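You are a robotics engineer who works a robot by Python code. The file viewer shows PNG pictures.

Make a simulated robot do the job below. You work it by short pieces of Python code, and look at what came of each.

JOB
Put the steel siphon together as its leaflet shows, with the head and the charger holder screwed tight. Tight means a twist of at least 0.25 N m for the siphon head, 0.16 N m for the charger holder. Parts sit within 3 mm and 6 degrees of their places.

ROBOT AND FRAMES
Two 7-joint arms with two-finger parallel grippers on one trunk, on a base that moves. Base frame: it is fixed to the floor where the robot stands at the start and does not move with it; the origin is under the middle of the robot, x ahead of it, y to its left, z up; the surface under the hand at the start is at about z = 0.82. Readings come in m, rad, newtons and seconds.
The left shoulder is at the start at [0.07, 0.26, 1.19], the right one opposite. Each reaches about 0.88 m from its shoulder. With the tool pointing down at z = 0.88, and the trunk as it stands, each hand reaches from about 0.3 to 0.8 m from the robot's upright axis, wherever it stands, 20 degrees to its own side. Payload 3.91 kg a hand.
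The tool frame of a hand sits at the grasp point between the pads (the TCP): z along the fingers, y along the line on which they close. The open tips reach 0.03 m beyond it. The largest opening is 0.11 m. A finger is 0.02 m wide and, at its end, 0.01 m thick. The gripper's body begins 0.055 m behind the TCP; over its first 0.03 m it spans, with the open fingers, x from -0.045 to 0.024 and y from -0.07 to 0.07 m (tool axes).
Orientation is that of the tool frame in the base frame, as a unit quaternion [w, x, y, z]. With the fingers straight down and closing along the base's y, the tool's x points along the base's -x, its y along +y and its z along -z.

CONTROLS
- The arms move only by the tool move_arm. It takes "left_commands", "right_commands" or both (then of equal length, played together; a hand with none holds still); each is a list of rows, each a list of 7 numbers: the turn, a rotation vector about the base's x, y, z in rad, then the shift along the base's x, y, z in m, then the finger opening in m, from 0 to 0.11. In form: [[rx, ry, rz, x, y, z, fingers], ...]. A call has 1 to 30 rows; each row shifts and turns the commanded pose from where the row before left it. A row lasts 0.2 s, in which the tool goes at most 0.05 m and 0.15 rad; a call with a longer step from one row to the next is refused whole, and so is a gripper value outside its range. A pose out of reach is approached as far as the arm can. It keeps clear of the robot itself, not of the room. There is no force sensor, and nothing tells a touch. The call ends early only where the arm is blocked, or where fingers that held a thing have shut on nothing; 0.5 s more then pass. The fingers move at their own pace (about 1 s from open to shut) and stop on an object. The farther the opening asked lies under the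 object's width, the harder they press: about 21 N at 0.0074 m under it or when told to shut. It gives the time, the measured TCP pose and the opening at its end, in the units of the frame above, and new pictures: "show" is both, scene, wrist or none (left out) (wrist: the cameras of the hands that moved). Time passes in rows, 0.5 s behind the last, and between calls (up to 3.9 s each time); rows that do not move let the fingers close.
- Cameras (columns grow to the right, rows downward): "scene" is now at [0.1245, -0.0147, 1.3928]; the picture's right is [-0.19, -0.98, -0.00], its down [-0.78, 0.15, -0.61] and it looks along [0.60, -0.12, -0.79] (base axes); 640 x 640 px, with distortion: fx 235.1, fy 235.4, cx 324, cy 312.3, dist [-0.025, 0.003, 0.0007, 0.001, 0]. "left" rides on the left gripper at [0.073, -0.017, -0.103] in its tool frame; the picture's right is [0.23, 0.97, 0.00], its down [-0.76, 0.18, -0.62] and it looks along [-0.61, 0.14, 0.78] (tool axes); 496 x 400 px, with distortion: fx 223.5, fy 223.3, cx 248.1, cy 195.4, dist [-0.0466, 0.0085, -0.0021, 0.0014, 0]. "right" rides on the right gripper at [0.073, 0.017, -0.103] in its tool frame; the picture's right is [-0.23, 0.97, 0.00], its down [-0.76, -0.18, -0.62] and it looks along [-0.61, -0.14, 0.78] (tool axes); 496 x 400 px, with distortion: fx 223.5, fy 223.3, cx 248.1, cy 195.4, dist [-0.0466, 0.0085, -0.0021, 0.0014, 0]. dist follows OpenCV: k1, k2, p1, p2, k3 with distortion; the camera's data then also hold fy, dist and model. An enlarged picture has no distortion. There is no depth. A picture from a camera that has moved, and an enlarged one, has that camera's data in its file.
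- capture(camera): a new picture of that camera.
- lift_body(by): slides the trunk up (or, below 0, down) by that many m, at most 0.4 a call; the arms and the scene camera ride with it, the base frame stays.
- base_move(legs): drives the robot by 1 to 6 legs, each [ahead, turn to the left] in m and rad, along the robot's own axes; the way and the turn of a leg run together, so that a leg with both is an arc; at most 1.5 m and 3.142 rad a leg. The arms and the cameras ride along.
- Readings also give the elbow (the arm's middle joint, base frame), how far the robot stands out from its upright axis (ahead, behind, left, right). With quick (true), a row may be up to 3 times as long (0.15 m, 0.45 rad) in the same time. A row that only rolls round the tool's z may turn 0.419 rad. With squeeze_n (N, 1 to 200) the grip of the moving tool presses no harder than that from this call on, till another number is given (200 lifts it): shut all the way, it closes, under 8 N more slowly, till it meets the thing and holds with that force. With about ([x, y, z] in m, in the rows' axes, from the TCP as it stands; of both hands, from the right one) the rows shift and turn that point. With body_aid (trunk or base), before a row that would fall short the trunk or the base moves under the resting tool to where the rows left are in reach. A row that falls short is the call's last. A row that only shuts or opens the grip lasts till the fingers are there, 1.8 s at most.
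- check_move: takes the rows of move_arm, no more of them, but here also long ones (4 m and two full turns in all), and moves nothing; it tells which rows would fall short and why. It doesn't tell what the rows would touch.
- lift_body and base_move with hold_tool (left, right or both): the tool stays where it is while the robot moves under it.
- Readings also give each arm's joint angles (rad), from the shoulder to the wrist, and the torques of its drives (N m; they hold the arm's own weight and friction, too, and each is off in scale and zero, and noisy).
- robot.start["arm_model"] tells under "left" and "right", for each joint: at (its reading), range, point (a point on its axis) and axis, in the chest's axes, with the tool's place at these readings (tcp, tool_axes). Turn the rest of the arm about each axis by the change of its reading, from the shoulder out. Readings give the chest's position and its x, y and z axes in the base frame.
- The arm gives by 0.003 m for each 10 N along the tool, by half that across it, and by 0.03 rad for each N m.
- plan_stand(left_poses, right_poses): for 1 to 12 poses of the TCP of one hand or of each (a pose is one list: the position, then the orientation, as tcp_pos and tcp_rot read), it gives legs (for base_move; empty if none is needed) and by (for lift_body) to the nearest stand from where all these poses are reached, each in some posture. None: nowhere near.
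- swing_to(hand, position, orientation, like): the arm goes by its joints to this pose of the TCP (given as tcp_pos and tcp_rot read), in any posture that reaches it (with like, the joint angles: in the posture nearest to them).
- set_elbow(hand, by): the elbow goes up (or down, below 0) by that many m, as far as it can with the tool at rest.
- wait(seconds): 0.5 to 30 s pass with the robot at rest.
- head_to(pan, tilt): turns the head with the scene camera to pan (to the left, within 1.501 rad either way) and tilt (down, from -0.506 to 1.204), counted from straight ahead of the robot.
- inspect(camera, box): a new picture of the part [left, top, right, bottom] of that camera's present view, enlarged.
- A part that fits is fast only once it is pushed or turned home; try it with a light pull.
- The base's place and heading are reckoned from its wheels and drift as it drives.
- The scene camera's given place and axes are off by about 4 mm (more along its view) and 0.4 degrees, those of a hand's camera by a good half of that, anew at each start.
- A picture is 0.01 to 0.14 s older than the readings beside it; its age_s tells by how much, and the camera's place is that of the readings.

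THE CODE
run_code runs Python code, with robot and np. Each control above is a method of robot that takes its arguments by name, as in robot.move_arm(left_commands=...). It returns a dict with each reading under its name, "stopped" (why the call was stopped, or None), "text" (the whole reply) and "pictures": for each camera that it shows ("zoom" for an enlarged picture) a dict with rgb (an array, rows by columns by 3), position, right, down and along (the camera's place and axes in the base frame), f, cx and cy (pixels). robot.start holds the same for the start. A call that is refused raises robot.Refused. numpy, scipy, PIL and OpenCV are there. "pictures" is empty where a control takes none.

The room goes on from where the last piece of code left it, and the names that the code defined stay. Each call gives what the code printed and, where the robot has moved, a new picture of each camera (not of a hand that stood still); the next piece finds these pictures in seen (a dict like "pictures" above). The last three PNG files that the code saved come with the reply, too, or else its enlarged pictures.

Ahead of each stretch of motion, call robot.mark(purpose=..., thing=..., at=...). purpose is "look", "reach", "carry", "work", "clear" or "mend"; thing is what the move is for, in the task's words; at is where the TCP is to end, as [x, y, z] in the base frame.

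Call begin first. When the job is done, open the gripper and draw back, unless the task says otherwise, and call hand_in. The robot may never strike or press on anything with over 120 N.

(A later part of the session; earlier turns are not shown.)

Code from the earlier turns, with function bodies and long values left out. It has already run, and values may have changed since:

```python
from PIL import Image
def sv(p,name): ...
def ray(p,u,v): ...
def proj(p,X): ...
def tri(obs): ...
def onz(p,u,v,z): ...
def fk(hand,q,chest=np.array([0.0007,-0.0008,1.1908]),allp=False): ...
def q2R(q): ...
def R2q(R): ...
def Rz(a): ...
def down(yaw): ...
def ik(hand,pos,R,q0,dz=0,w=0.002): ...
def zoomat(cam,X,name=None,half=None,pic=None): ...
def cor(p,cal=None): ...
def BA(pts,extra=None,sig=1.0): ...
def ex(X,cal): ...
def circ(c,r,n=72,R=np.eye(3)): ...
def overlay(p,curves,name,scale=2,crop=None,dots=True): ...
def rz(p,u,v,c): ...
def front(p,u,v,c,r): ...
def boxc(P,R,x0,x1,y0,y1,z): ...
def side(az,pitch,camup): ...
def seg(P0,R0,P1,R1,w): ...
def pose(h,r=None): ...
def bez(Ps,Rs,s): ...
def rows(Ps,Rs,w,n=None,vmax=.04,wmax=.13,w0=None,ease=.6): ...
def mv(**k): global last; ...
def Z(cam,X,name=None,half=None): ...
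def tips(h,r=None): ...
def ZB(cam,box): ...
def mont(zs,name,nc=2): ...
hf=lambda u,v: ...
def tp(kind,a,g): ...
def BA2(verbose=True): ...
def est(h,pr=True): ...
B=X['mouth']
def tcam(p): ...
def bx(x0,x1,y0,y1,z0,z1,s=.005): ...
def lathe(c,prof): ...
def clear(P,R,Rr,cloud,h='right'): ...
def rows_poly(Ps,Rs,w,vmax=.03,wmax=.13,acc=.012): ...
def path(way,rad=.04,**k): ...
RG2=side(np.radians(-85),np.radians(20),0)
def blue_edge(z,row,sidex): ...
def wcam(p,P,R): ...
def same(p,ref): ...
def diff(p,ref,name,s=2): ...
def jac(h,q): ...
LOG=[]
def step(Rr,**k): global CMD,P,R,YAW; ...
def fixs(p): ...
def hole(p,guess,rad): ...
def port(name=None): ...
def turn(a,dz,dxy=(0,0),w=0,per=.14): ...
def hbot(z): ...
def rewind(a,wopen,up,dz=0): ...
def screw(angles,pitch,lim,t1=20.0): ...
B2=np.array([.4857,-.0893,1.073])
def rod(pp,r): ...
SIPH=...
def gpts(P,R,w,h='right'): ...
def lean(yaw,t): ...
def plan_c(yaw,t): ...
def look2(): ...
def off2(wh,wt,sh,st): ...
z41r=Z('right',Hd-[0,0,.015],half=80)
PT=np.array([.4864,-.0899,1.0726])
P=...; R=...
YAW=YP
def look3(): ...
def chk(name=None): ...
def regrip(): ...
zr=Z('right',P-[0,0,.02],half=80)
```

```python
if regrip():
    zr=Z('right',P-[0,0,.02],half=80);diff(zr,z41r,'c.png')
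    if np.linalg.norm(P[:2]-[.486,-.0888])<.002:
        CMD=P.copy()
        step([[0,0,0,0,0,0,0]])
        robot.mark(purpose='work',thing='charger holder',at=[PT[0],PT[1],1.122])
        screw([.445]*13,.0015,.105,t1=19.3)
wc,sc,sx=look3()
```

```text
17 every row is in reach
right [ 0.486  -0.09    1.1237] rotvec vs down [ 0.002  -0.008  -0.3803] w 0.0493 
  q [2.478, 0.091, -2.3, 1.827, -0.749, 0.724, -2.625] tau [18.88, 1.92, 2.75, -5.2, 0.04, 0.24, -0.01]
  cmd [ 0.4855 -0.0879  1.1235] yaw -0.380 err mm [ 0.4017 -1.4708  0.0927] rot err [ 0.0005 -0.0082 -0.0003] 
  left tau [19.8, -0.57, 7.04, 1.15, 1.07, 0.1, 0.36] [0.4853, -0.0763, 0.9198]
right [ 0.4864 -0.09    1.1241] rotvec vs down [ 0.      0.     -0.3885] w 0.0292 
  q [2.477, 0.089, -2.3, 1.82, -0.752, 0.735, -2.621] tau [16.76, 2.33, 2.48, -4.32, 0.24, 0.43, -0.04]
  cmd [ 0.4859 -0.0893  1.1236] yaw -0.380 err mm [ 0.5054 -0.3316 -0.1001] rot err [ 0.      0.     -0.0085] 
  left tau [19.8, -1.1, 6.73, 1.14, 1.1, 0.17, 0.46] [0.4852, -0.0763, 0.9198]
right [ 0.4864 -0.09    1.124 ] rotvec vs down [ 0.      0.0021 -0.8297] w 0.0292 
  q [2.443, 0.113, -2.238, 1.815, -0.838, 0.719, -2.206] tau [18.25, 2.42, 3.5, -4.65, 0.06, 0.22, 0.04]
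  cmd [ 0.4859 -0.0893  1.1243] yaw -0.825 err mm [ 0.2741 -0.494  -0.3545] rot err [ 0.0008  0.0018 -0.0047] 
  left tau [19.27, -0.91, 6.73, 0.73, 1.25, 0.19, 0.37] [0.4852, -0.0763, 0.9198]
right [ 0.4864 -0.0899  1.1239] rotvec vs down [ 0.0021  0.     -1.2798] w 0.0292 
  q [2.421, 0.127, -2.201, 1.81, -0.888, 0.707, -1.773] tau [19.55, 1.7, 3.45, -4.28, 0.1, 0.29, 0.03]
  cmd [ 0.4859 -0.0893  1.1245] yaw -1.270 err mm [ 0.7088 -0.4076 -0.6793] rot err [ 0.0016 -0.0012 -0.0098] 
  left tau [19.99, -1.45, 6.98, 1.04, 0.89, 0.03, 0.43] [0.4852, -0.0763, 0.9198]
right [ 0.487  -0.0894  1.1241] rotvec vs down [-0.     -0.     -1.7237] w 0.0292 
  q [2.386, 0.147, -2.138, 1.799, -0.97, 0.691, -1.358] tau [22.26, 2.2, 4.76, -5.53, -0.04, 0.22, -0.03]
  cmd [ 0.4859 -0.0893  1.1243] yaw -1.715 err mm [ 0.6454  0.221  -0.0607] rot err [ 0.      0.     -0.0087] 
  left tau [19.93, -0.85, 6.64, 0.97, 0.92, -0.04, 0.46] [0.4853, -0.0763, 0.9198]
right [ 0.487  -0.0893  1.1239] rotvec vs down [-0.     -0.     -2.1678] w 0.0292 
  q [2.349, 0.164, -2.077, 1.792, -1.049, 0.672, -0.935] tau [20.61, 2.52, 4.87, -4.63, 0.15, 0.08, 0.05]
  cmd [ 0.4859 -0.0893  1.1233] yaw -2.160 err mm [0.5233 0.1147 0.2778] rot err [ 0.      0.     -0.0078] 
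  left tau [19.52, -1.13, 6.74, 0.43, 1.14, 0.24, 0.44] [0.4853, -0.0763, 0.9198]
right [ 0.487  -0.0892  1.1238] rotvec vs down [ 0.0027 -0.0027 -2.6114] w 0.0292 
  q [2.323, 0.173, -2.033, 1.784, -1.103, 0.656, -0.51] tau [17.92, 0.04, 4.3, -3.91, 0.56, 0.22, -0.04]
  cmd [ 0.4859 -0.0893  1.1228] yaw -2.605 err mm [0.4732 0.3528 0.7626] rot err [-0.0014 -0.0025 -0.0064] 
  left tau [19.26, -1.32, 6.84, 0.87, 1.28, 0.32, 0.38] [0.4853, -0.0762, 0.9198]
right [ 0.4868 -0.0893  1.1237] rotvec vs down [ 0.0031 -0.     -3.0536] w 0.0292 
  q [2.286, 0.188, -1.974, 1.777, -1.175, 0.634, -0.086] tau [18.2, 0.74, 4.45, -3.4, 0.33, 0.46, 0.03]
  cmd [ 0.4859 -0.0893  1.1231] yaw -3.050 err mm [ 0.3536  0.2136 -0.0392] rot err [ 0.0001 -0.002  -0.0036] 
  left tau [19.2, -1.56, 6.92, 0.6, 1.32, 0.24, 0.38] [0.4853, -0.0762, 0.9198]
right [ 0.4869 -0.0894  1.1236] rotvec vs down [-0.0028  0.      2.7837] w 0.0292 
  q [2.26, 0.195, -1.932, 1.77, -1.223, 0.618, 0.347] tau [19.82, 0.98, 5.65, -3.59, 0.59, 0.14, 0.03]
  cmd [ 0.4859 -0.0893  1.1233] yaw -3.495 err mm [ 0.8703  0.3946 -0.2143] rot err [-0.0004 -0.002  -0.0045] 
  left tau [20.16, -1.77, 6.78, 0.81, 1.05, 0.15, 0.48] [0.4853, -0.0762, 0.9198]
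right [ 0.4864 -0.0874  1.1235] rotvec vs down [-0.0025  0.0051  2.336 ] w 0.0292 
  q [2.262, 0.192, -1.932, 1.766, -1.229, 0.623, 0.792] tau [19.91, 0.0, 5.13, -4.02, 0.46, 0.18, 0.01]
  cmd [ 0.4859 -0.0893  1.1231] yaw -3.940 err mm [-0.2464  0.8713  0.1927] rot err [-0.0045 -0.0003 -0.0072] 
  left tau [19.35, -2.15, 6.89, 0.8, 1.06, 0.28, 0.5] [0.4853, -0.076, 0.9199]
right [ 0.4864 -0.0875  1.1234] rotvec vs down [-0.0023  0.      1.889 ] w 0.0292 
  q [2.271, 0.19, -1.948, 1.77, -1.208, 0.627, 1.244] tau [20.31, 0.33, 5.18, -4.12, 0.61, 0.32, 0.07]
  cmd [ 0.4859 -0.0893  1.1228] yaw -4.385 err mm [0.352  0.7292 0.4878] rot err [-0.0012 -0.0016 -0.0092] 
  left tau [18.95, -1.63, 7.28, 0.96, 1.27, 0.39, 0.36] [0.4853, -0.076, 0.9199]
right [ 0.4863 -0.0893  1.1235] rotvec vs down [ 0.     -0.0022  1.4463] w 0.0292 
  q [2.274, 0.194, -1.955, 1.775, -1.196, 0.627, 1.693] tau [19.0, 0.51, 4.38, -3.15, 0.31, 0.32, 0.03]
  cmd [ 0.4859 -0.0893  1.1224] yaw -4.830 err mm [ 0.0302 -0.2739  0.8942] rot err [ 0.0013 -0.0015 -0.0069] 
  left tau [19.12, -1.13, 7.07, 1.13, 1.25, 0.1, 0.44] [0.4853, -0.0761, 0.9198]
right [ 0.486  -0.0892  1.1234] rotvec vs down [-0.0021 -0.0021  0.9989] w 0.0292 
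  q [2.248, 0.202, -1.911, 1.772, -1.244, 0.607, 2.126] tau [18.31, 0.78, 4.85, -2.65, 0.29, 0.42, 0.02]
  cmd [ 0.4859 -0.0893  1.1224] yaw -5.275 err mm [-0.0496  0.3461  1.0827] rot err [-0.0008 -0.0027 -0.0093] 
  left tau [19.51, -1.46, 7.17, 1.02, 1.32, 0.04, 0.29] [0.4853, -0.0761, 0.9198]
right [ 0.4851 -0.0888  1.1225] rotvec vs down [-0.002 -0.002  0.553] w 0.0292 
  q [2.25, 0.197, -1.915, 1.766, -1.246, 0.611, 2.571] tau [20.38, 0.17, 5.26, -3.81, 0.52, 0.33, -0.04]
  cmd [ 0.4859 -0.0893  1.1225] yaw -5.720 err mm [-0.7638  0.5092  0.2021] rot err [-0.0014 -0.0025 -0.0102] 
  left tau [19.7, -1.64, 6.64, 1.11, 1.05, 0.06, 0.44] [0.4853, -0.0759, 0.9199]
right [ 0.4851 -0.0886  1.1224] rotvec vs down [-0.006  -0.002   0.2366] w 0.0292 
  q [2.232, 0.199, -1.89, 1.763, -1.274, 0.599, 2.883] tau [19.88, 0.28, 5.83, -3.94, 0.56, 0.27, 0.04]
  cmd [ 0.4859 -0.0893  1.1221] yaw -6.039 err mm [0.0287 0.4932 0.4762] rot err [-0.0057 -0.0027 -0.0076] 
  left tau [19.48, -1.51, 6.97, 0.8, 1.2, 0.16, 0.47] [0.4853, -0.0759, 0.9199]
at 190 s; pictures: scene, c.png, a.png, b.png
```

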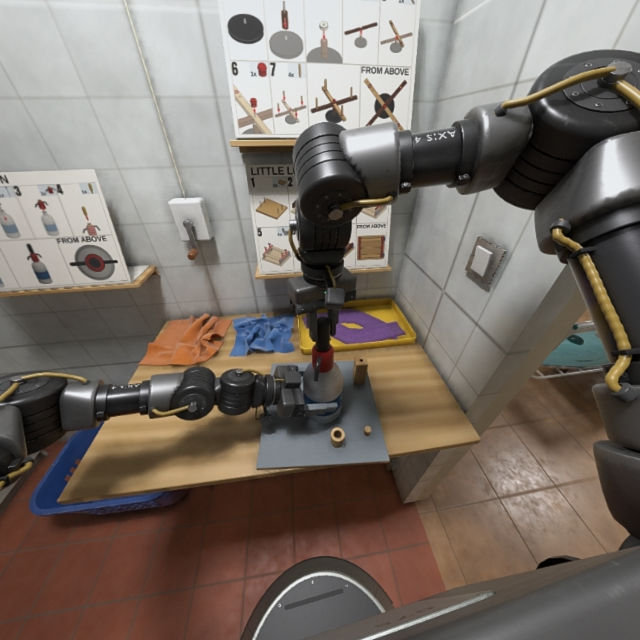

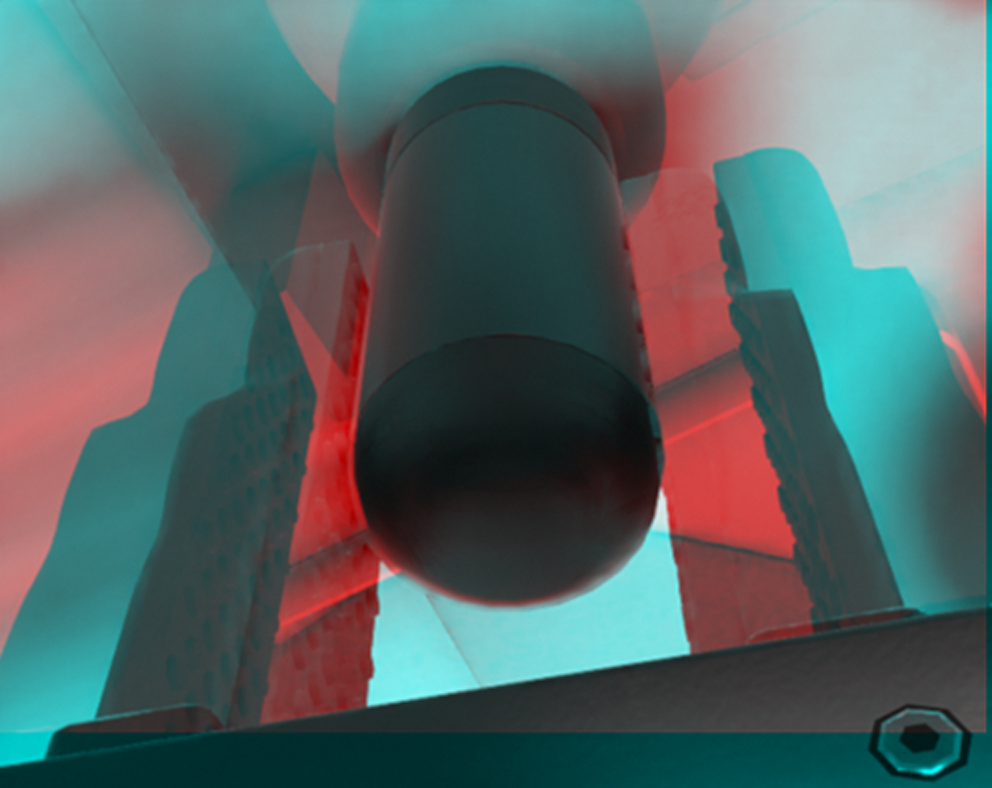

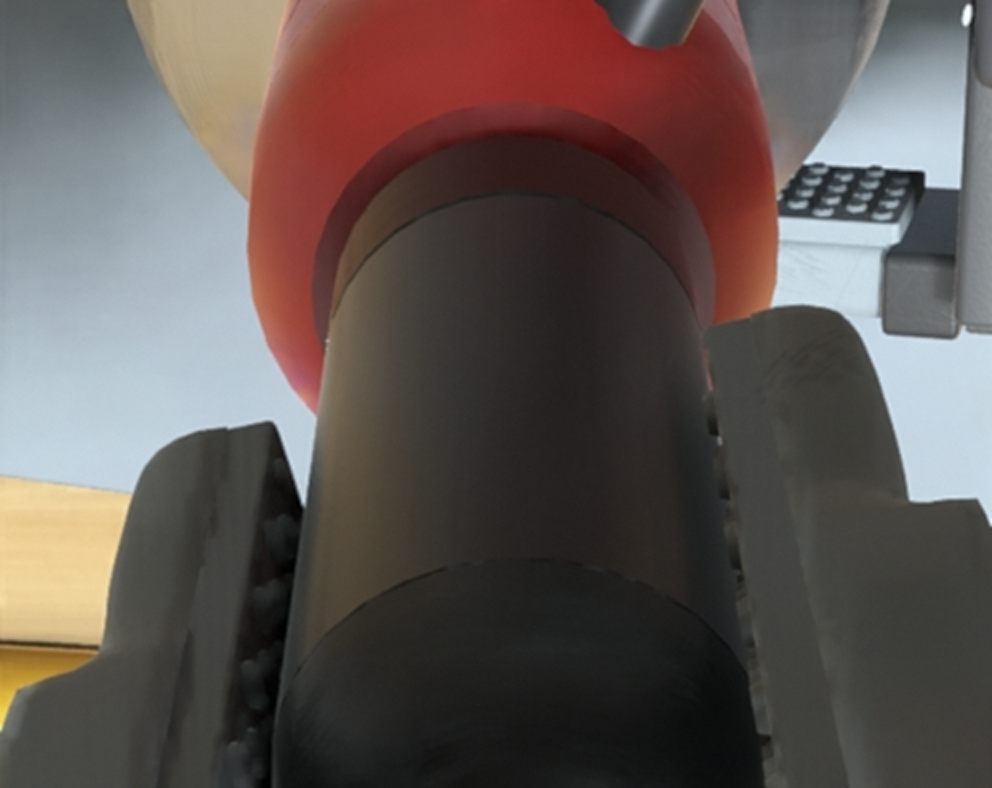

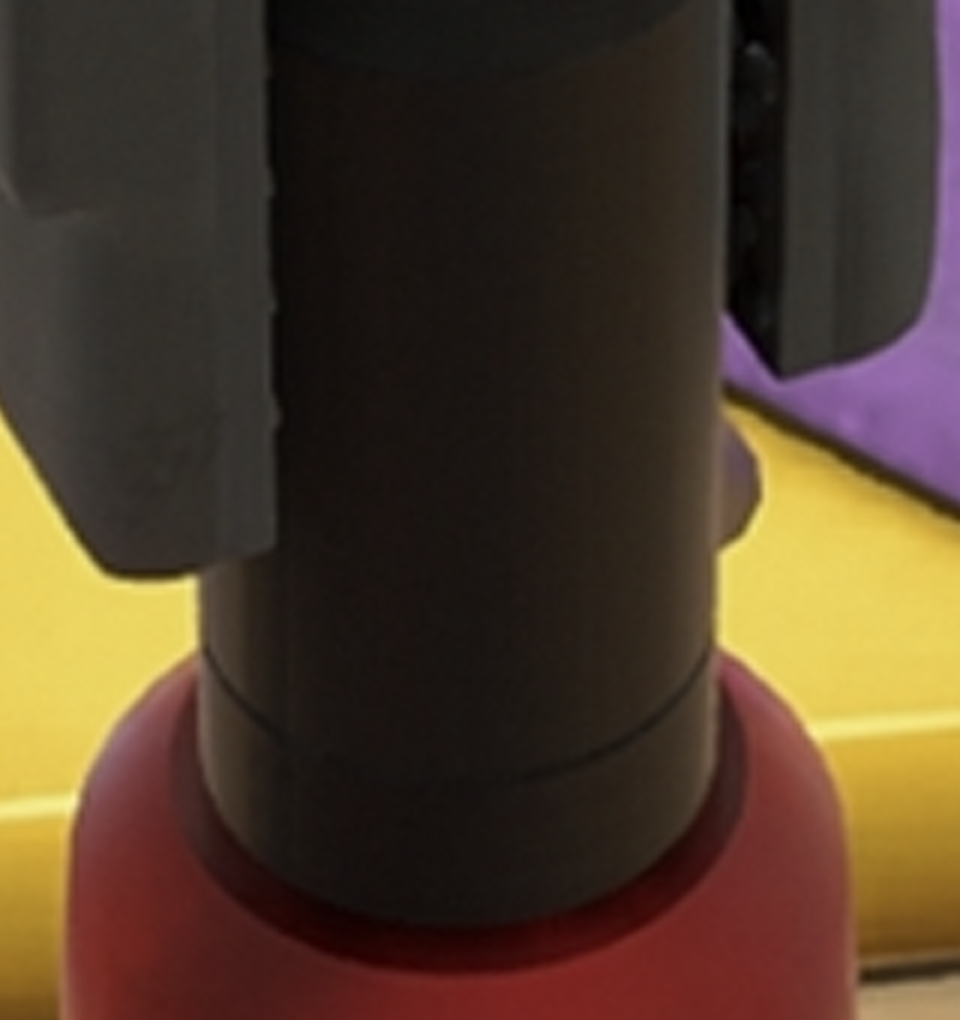

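```python
if regrip():
    zr=Z('right',P-[0,0,.02],half=80);diff(zr,z41r,'c.png')
    if np.linalg.norm(P[:2]-[.486,-.0888])<.002:
        CMD=P.copy()
        step([[0,0,0,0,0,0,0]])
        robot.mark(purpose='work',thing='charger holder',at=[PT[0],PT[1],1.122])
        screw([.445]*4+[.28]*14,.0015,.105,t1=19.3)
wc,sc,sx=look3()
```

```text
17 every row is in reach
right [ 0.485  -0.0878  1.1235] rotvec vs down [ 0.     -0.004  -0.3822] w 0.0503 
  q [2.478, 0.086, -2.3, 1.822, -0.747, 0.733, -2.623] tau [18.77, 2.0, 2.1, -4.78, 0.08, 0.12, -0.01]
  cmd [ 0.4859 -0.0893  1.1236] yaw -0.379 err mm [-0.6001  1.3761 -0.0876] rot err [-0.0008 -0.0039 -0.0032] 
  left tau [19.76, -1.11, 6.71, 1.25, 1.0, 0.2, 0.45] [0.4853, -0.0762, 0.9198]
right [ 0.4858 -0.0871  1.1221] rotvec vs down [ 0.     -0.004  -0.3866] w 0.0282 
  q [2.477, 0.087, -2.302, 1.824, -0.749, 0.731, -2.62] tau [18.11, 2.93, 2.46, -5.71, 0.25, -0.04, -0.05]
  cmd [ 0.4853 -0.0879  1.1236] yaw -0.379 err mm [ 0.8418 -0.1345 -1.4368] rot err [-0.0008 -0.0039 -0.0076] 
  left tau [19.87, -1.81, 6.85, 0.88, 0.9, 0.35, 0.41] [0.4854, -0.0761, 0.9199]
right [ 0.486  -0.0869  1.122 ] rotvec vs down [-0.0021 -0.0041 -0.8342] w 0.0282 
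  q [2.443, 0.11, -2.239, 1.817, -0.836, 0.716, -2.199] tau [21.82, 3.45, 4.23, -5.6, 0.12, 0.14, -0.02]
  cmd [ 0.4853 -0.0879  1.1238] yaw -0.824 err mm [ 0.6443 -0.0946 -2.0477] rot err [-0.0034 -0.0029 -0.0102] 
  left tau [19.54, -1.14, 6.76, 1.15, 0.9, 0.08, 0.46] [0.4854, -0.0761, 0.9198]
right [ 0.4863 -0.0869  1.1219] rotvec vs down [ 0.0021 -0.0043 -1.2742] w 0.0282 
  q [2.409, 0.131, -2.178, 1.806, -0.92, 0.7, -1.784] tau [20.27, 2.98, 4.08, -5.49, 0.08, 0.06, 0.02]
  cmd [ 0.4853 -0.0879  1.1229] yaw -1.269 err mm [ 1.0052  0.2562 -0.5636] rot err [-0.0008 -0.0044 -0.0052] 
  left tau [19.79, -1.02, 6.76, 0.83, 0.99, 0.18, 0.44] [0.4854, -0.0762, 0.9198]
right [ 0.4861 -0.0877  1.123 ] rotvec vs down [-0.0045 -0.0091 -1.7265] w 0.0282 
  q [2.381, 0.143, -2.131, 1.798, -0.983, 0.688, -1.356] tau [20.38, 2.55, 4.34, -5.05, -0.01, 0.04, 0.04]
  cmd [ 0.4853 -0.0879  1.1226] yaw -1.714 err mm [ 1.0239 -0.4418  0.1535] rot err [-0.0087 -0.0022 -0.0125] 
  left tau [19.01, -1.59, 6.87, 0.48, 1.23, 0.19, 0.39] [0.4854, -0.0762, 0.9198]
right [ 0.4861 -0.0878  1.1229] rotvec vs down [-0.0049 -0.0073 -2.1606] w 0.0282 
  q [2.346, 0.161, -2.072, 1.789, -1.059, 0.67, -0.946] tau [20.99, 1.34, 4.81, -4.2, 0.07, 0.61, 0.14]
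  cmd [ 0.4853 -0.0879  1.1221] yaw -2.159 err mm [ 1.0478 -0.6451  0.9973] rot err [-0.0072  0.0007 -0.0016] 
  left tau [20.0, -1.69, 6.78, 0.14, 0.95, 0.03, 0.5] [0.4853, -0.0762, 0.9198]
at 200 s; pictures: scene, right, c.png, a.png, b.png
```

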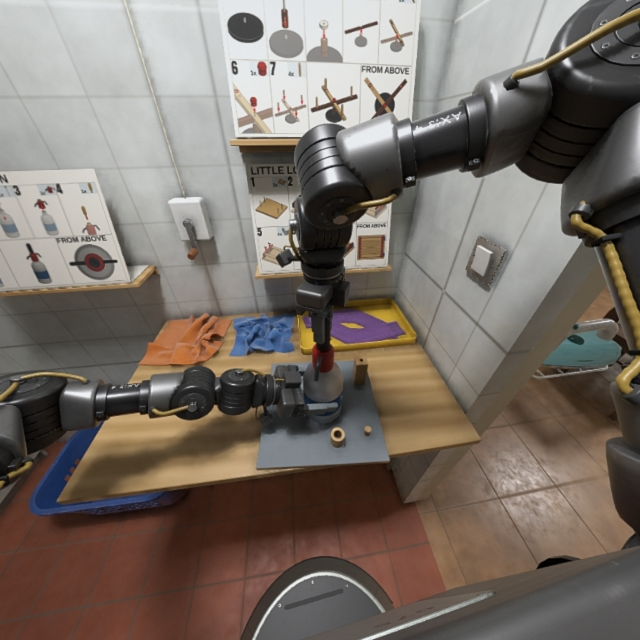

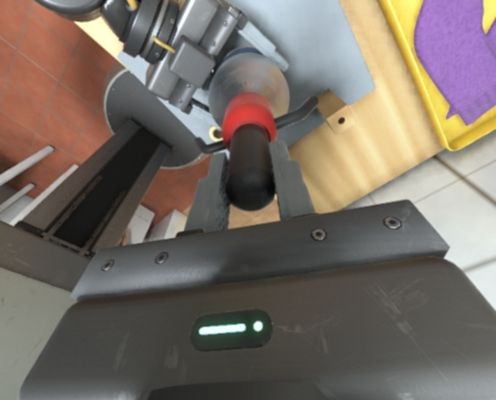

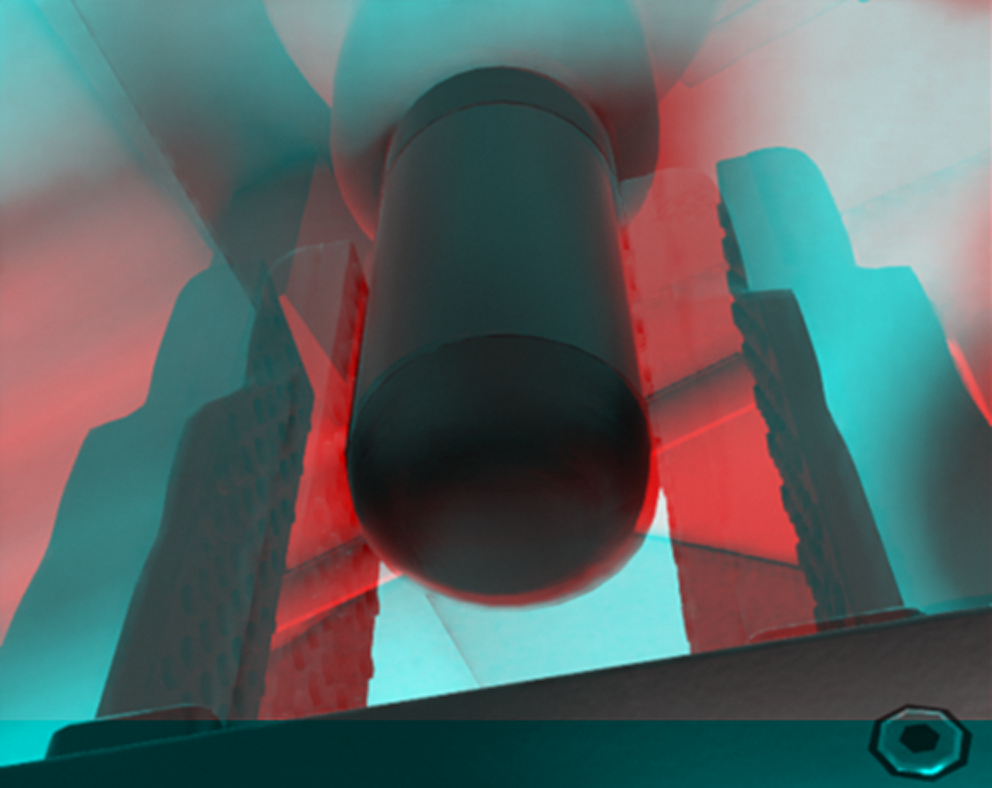

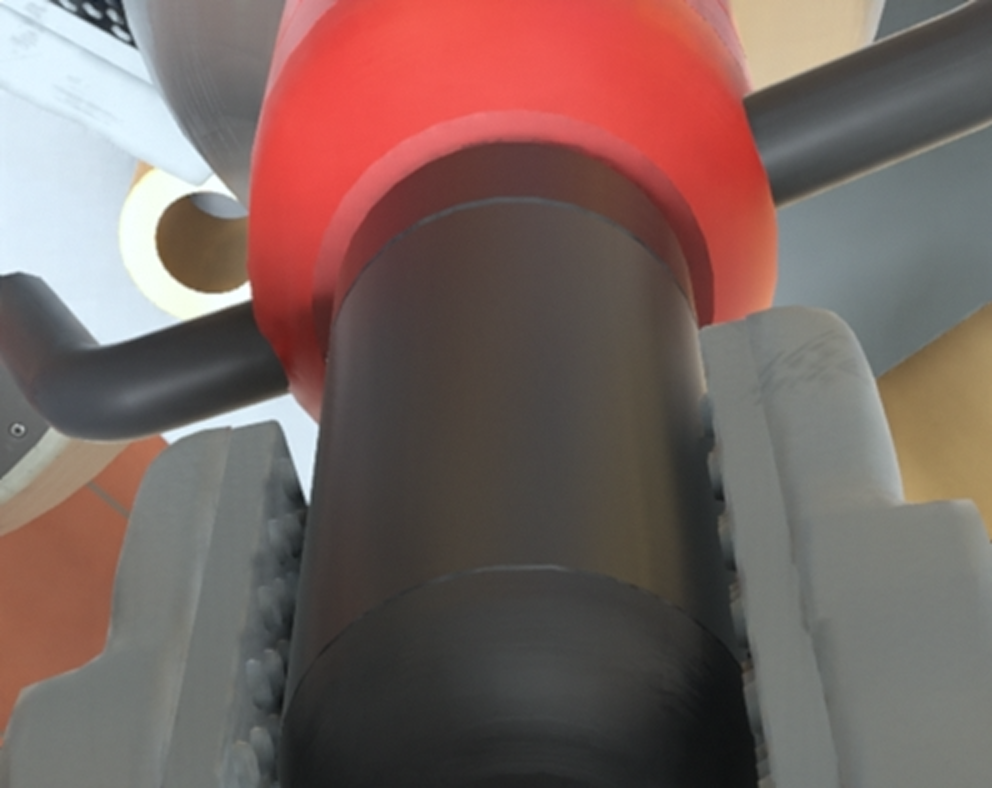

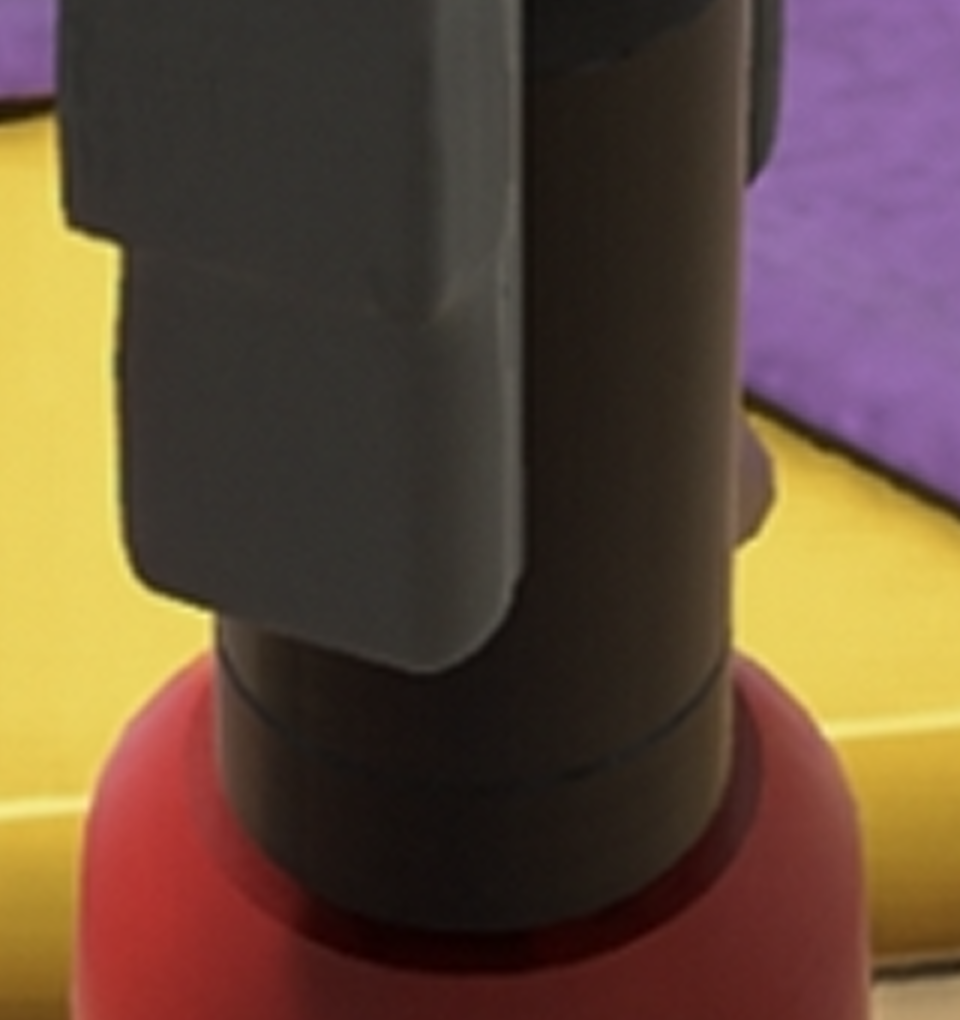

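```python
z44s=Z('scene',B+[0,0,-.03])
screw([.11]*5,.0015,.27,t1=20)
z45s=Z('scene',B+[0,0,-.03]);diff(z45s,z44s,'a.png')
```

```text
right [ 0.4863 -0.0879  1.1229] rotvec vs down [-0.005 -0.005 -2.268] w 0.0287 
  q [2.337, 0.164, -2.058, 1.784, -1.079, 0.667, -0.846] tau [20.27, 2.15, 5.06, -4.79, 0.03, 0.29, 0.13]
  cmd [ 0.4853 -0.0879  1.1218] yaw -2.269 err mm [ 1.3125 -0.6968  0.9741] rot err [-0.0053  0.0019  0.001 ] 
  left tau [19.44, -0.99, 6.75, 0.61, 1.09, 0.05, 0.49] [0.4853, -0.0763, 0.9198]
right [ 0.4858 -0.0879  1.1229] rotvec vs down [-0.0051 -0.0077 -2.3817] w 0.0288 
  q [2.334, 0.164, -2.056, 1.787, -1.079, 0.665, -0.73] tau [20.06, 1.78, 5.24, -4.47, 0.04, 0.68, 0.28]
  cmd [ 0.4853 -0.0879  1.1217] yaw -2.379 err mm [1.4778 0.1113 1.4053] rot err [-0.0071  0.0015 -0.0027] 
  left tau [20.05, -0.32, 6.68, 0.2, 1.0, -0.16, 0.57] [0.4852, -0.0763, 0.9198]
at 201 s; pictures: scene, right, a.png
```

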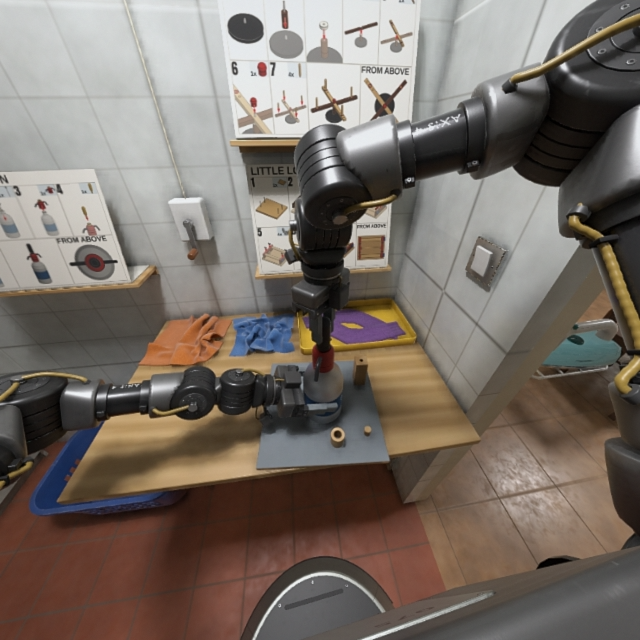

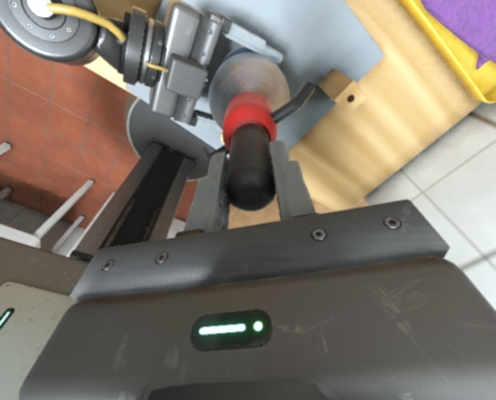

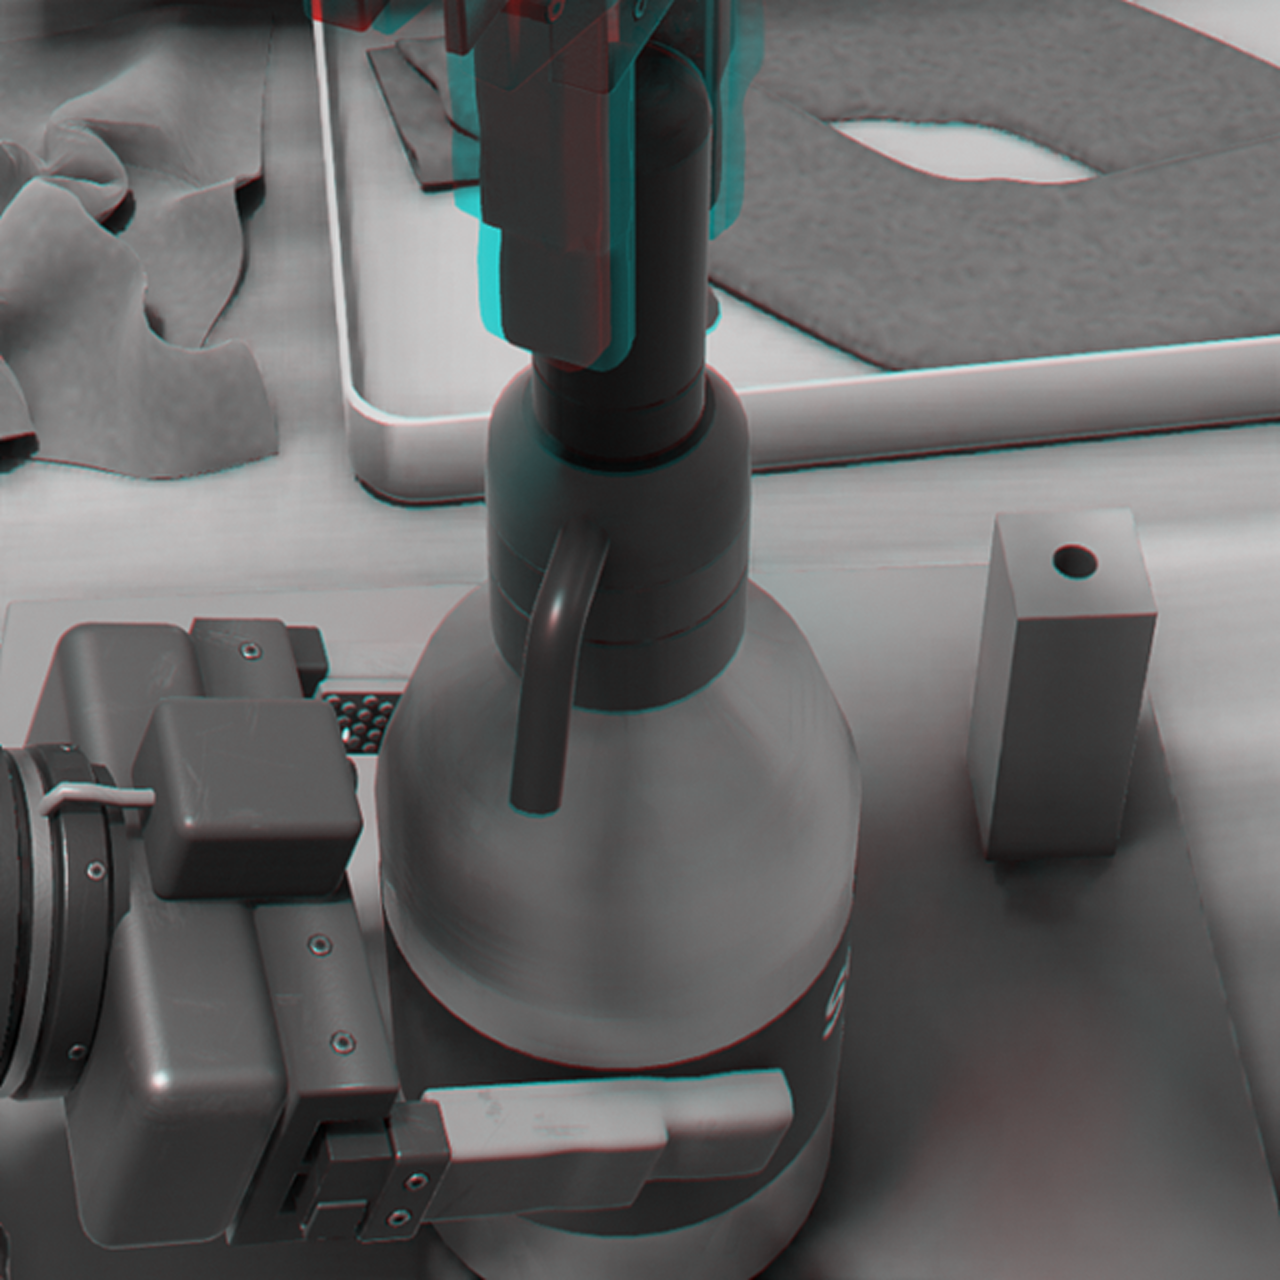

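```python
tt=[]
for i in range(3):
    last=robot.wait(seconds=.5);tt.append(last['right_joint torques'][6])
print(tt,np.mean(tt),'free running mean',np.mean([l[4][6] for l in LOG[-36:-4]]))
```

```text
[0.23, 0.18, 0.14] 0.18333333333333335 free running mean 0.0078125
at 203 s; pictures: scene
```

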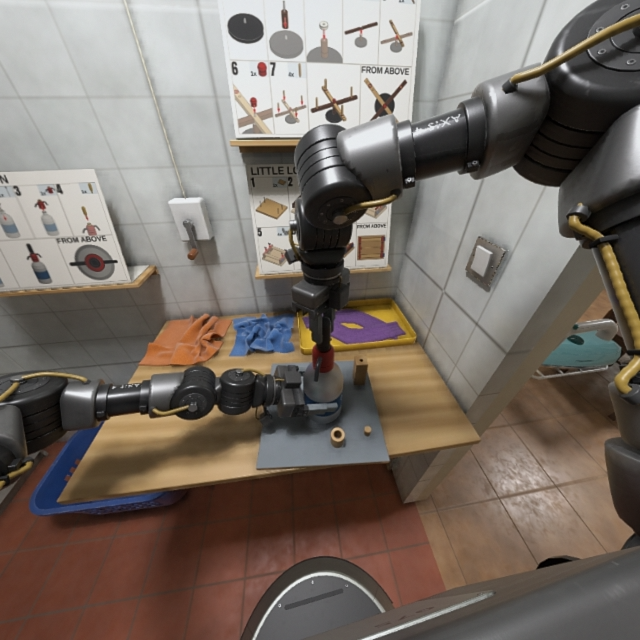

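```python
robot.mark(purpose='work',thing='charger holder',at=P.tolist())
step([[0,0,-.03,0,0,0,0],[0,0,-.07,0,0,0,0],[0,0,-.06,0,0,0,0]],squeeze_n=200)
tt=[last['right_joint torques'][6]]
for i in range(2):
    last=robot.wait(seconds=.5);tt.append(last['right_joint torques'][6])
print(tt);z46s=Z('scene',B+[0,0,-.03]);diff(z46s,z45s,'a.png')
```

```text
right [ 0.4865 -0.0881  1.1228] rotvec vs down [-0.0053 -0.0027 -2.5322] w 0.0285 
  q [2.321, 0.171, -2.037, 1.78, -1.103, 0.66, -0.592] tau [20.41, 2.17, 4.67, -4.83, -0.15, 0.48, 0.36]
  cmd [ 0.4853 -0.0879  1.1217] yaw -2.539 err mm [ 1.6581 -0.0257  0.8464] rot err [-0.0031  0.0032  0.0068] 
  left tau [19.8, -0.89, 6.86, 0.1, 1.07, -0.32, 0.52] [0.4853, -0.0764, 0.9198]
[0.36, 0.33, 0.3]
at 205 s; pictures: scene, right, a.png
```

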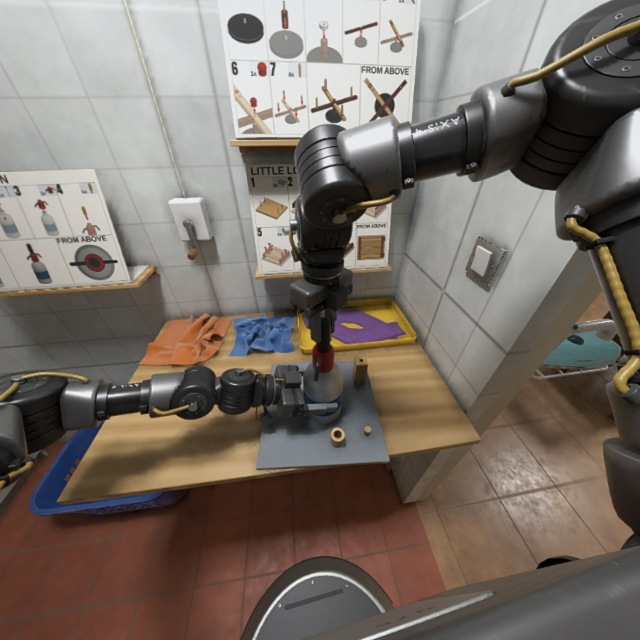

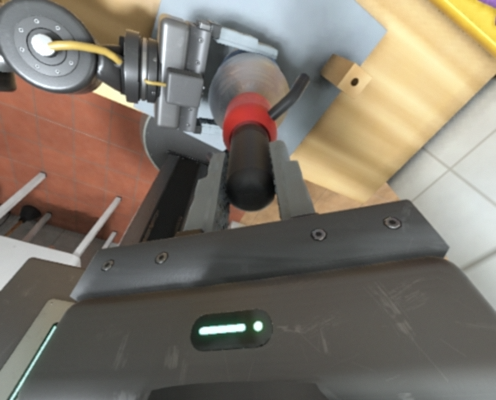

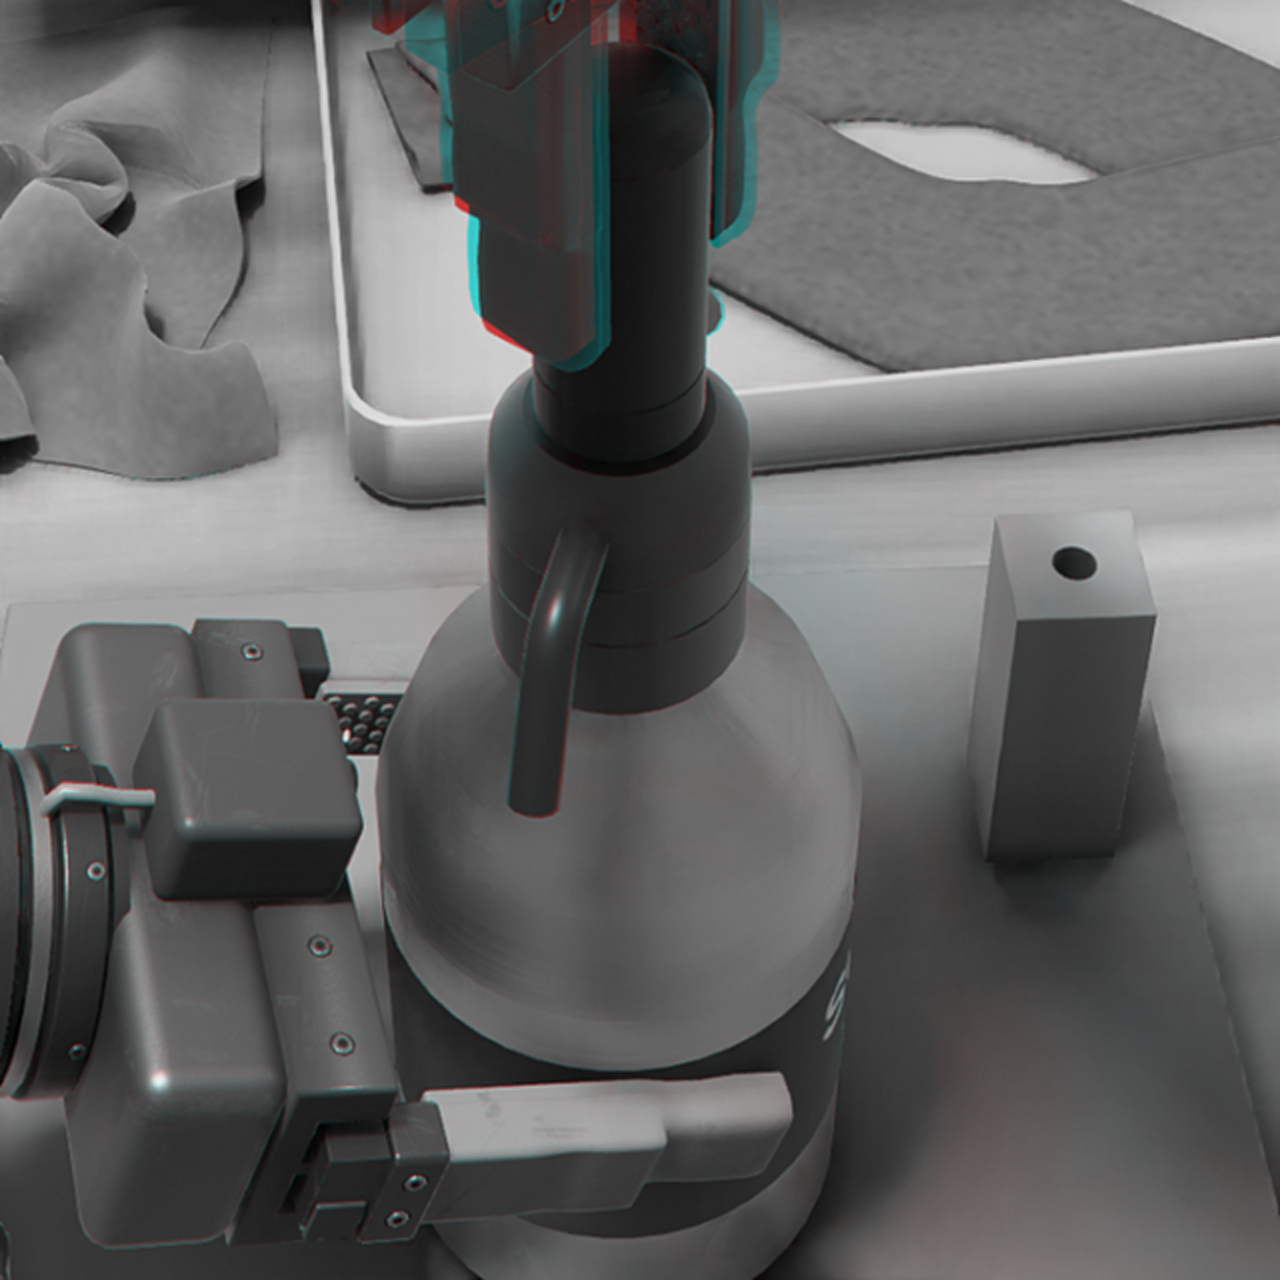

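```python
Pl,Rl=est('left');Pe=np.array([.41,-.19,1.21]);Le=Pl-.17*RG2[:,2]
Rr=path([(P,down(YAW),.065),(P+[0,0,.085],down(YAW),.065,.025),(Pe,down(YAW),.065)],vmax=.03,acc=.009)
Lr=rows([Pl,Le],[RG2]*2,.11,n=len(Rr),ease=.9)
ALL=np.concatenate([SIPH,lathe(B2,[(.0148,1.063),(.0148,1.131),(0,1.14)])])
c=robot.check_move(left_commands=np.array(Lr).tolist(),right_commands=np.array(Rr).tolist());c1=clear(P,R,Rr,ALL);c2=clear(Pl,Rl,Lr,ALL,'left');print(c['text'],c1,c2)
if 'every row' in c['text'] and c1.min()>10 and c2.min()>=4:
    robot.mark(purpose='clear',thing='charger holder',at=Pe.tolist())
    mv(right_commands=[[0,0,0,0,0,0,.065]])
    robot.mark(purpose='clear',thing='steel siphon',at=Le.tolist())
    mv(left_commands=[[0,0,0,0,0,0,.11]])
    Pl,Rl=est('left');za=ZB('left',[135,50,218,117]);zb=ZB('left',[310,85,393,152]);ax=Pl+Rl[:,2]*.0125
    e=(rz(wcam(za,Pl,Rl),blue_edge(za,260,-1),260,ax)[0]+rz(wcam(zb,Pl,Rl),blue_edge(zb,260,1),260,ax)[0])/2;print('bottle off centre',e)
    if abs(e)<.0045:
        robot.mark(purpose='clear',thing='steel siphon',at=Pe.tolist())
        mv(left_commands=Lr,right_commands=Rr)
    zf=Z('scene',[.48,-.11,.97],'a.png',half=80);zfl=Z('left',[.486,-.089,1.03],'b.png',half=150)
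```

```text
est left [ 0.4854 -0.0764  0.919 ] | tcp [ 0.4852 -0.0764  0.9198] fk [ 0.4864 -0.0763  0.9194] cam [ 0.4851 -0.0764  0.9179]
every row is in reach [ 17  17  18  38  47  56  73  91 102 107] [  6   6   9  19  34  52  70  87  99 104]
right [ 0.4866 -0.0878  1.1219] rotvec vs down [-0.0027 -0.0027 -2.5449] w 0.0648 
  q [2.318, 0.171, -2.033, 1.782, -1.105, 0.656, -0.576] tau [19.54, 1.74, 4.24, -3.79, 0.06, 0.1, 0.03]
left [ 0.4847 -0.0765  0.9164] rotvec vs down [-0.8909 -0.9742 -1.2842] w 0.1099 
  q [1.302, 0.421, -1.841, 1.806, -0.054, -0.009, 1.225] tau [21.77, -1.19, 8.39, 1.58, 1.9, 0.48, 0.42]
est left [ 0.4857 -0.0768  0.9167] | tcp [ 0.4847 -0.0765  0.9164] fk [ 0.4862 -0.0761  0.9179] cam [ 0.4864 -0.0774  0.9163]
bottle off centre -0.0006999999999999992
left [0.4721 0.0804 0.9761] rotvec vs down [-0.8902 -0.9757 -1.2809] w 0.1099 
  q [1.449, 0.853, -1.859, 2.053, -0.12, 0.194, 1.227] tau [18.44, -0.54, 8.33, 0.65, 1.93, 0.54, 0.33]
right [ 0.4098 -0.1898  1.2088] rotvec vs down [-0.0027 -0.     -2.5449] w 0.0648 
  q [2.599, 0.456, -2.014, 2.046, -1.203, 0.834, -0.632] tau [14.97, -2.75, 3.37, -4.76, -0.07, 0.25, -0.04]
at 209 s; pictures: scene, right, left, a.png, b.png
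```

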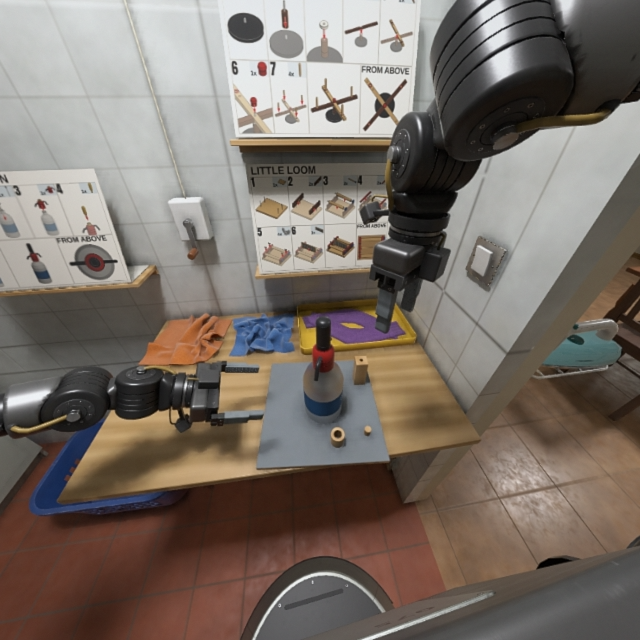

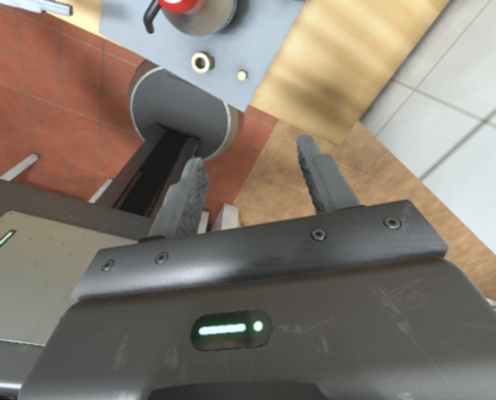

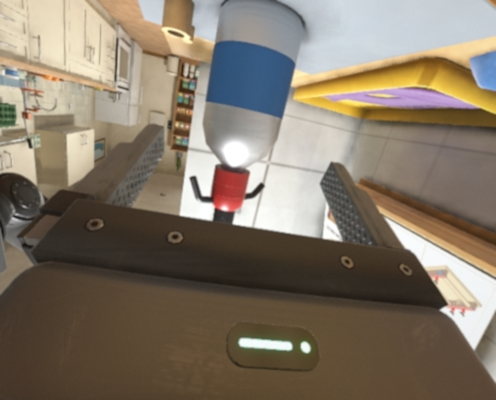

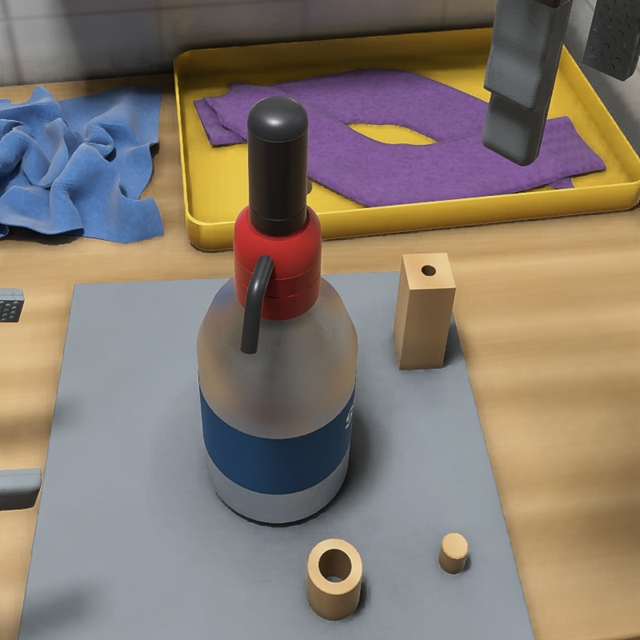

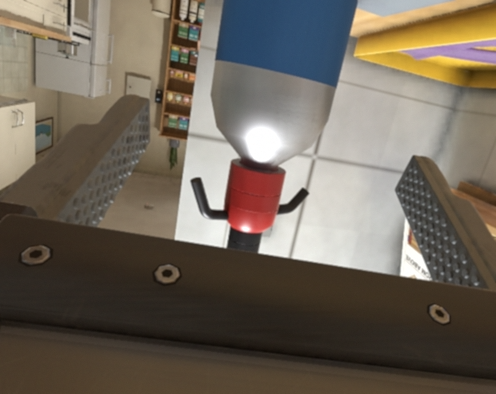

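```python
zf2=Z('left',[.486,-.089,1.035],half=55);Image.fromarray(np.asarray(zf2['rgb']).astype(np.uint8)[::-1,::-1]).resize((992,788),Image.LANCZOS).save('a.png')
z47s=Z('scene',B+[0,0,-.03]);diff(z47s,z46s,'b.png')
```

```text
at 209 s; pictures: a.png, b.png
```

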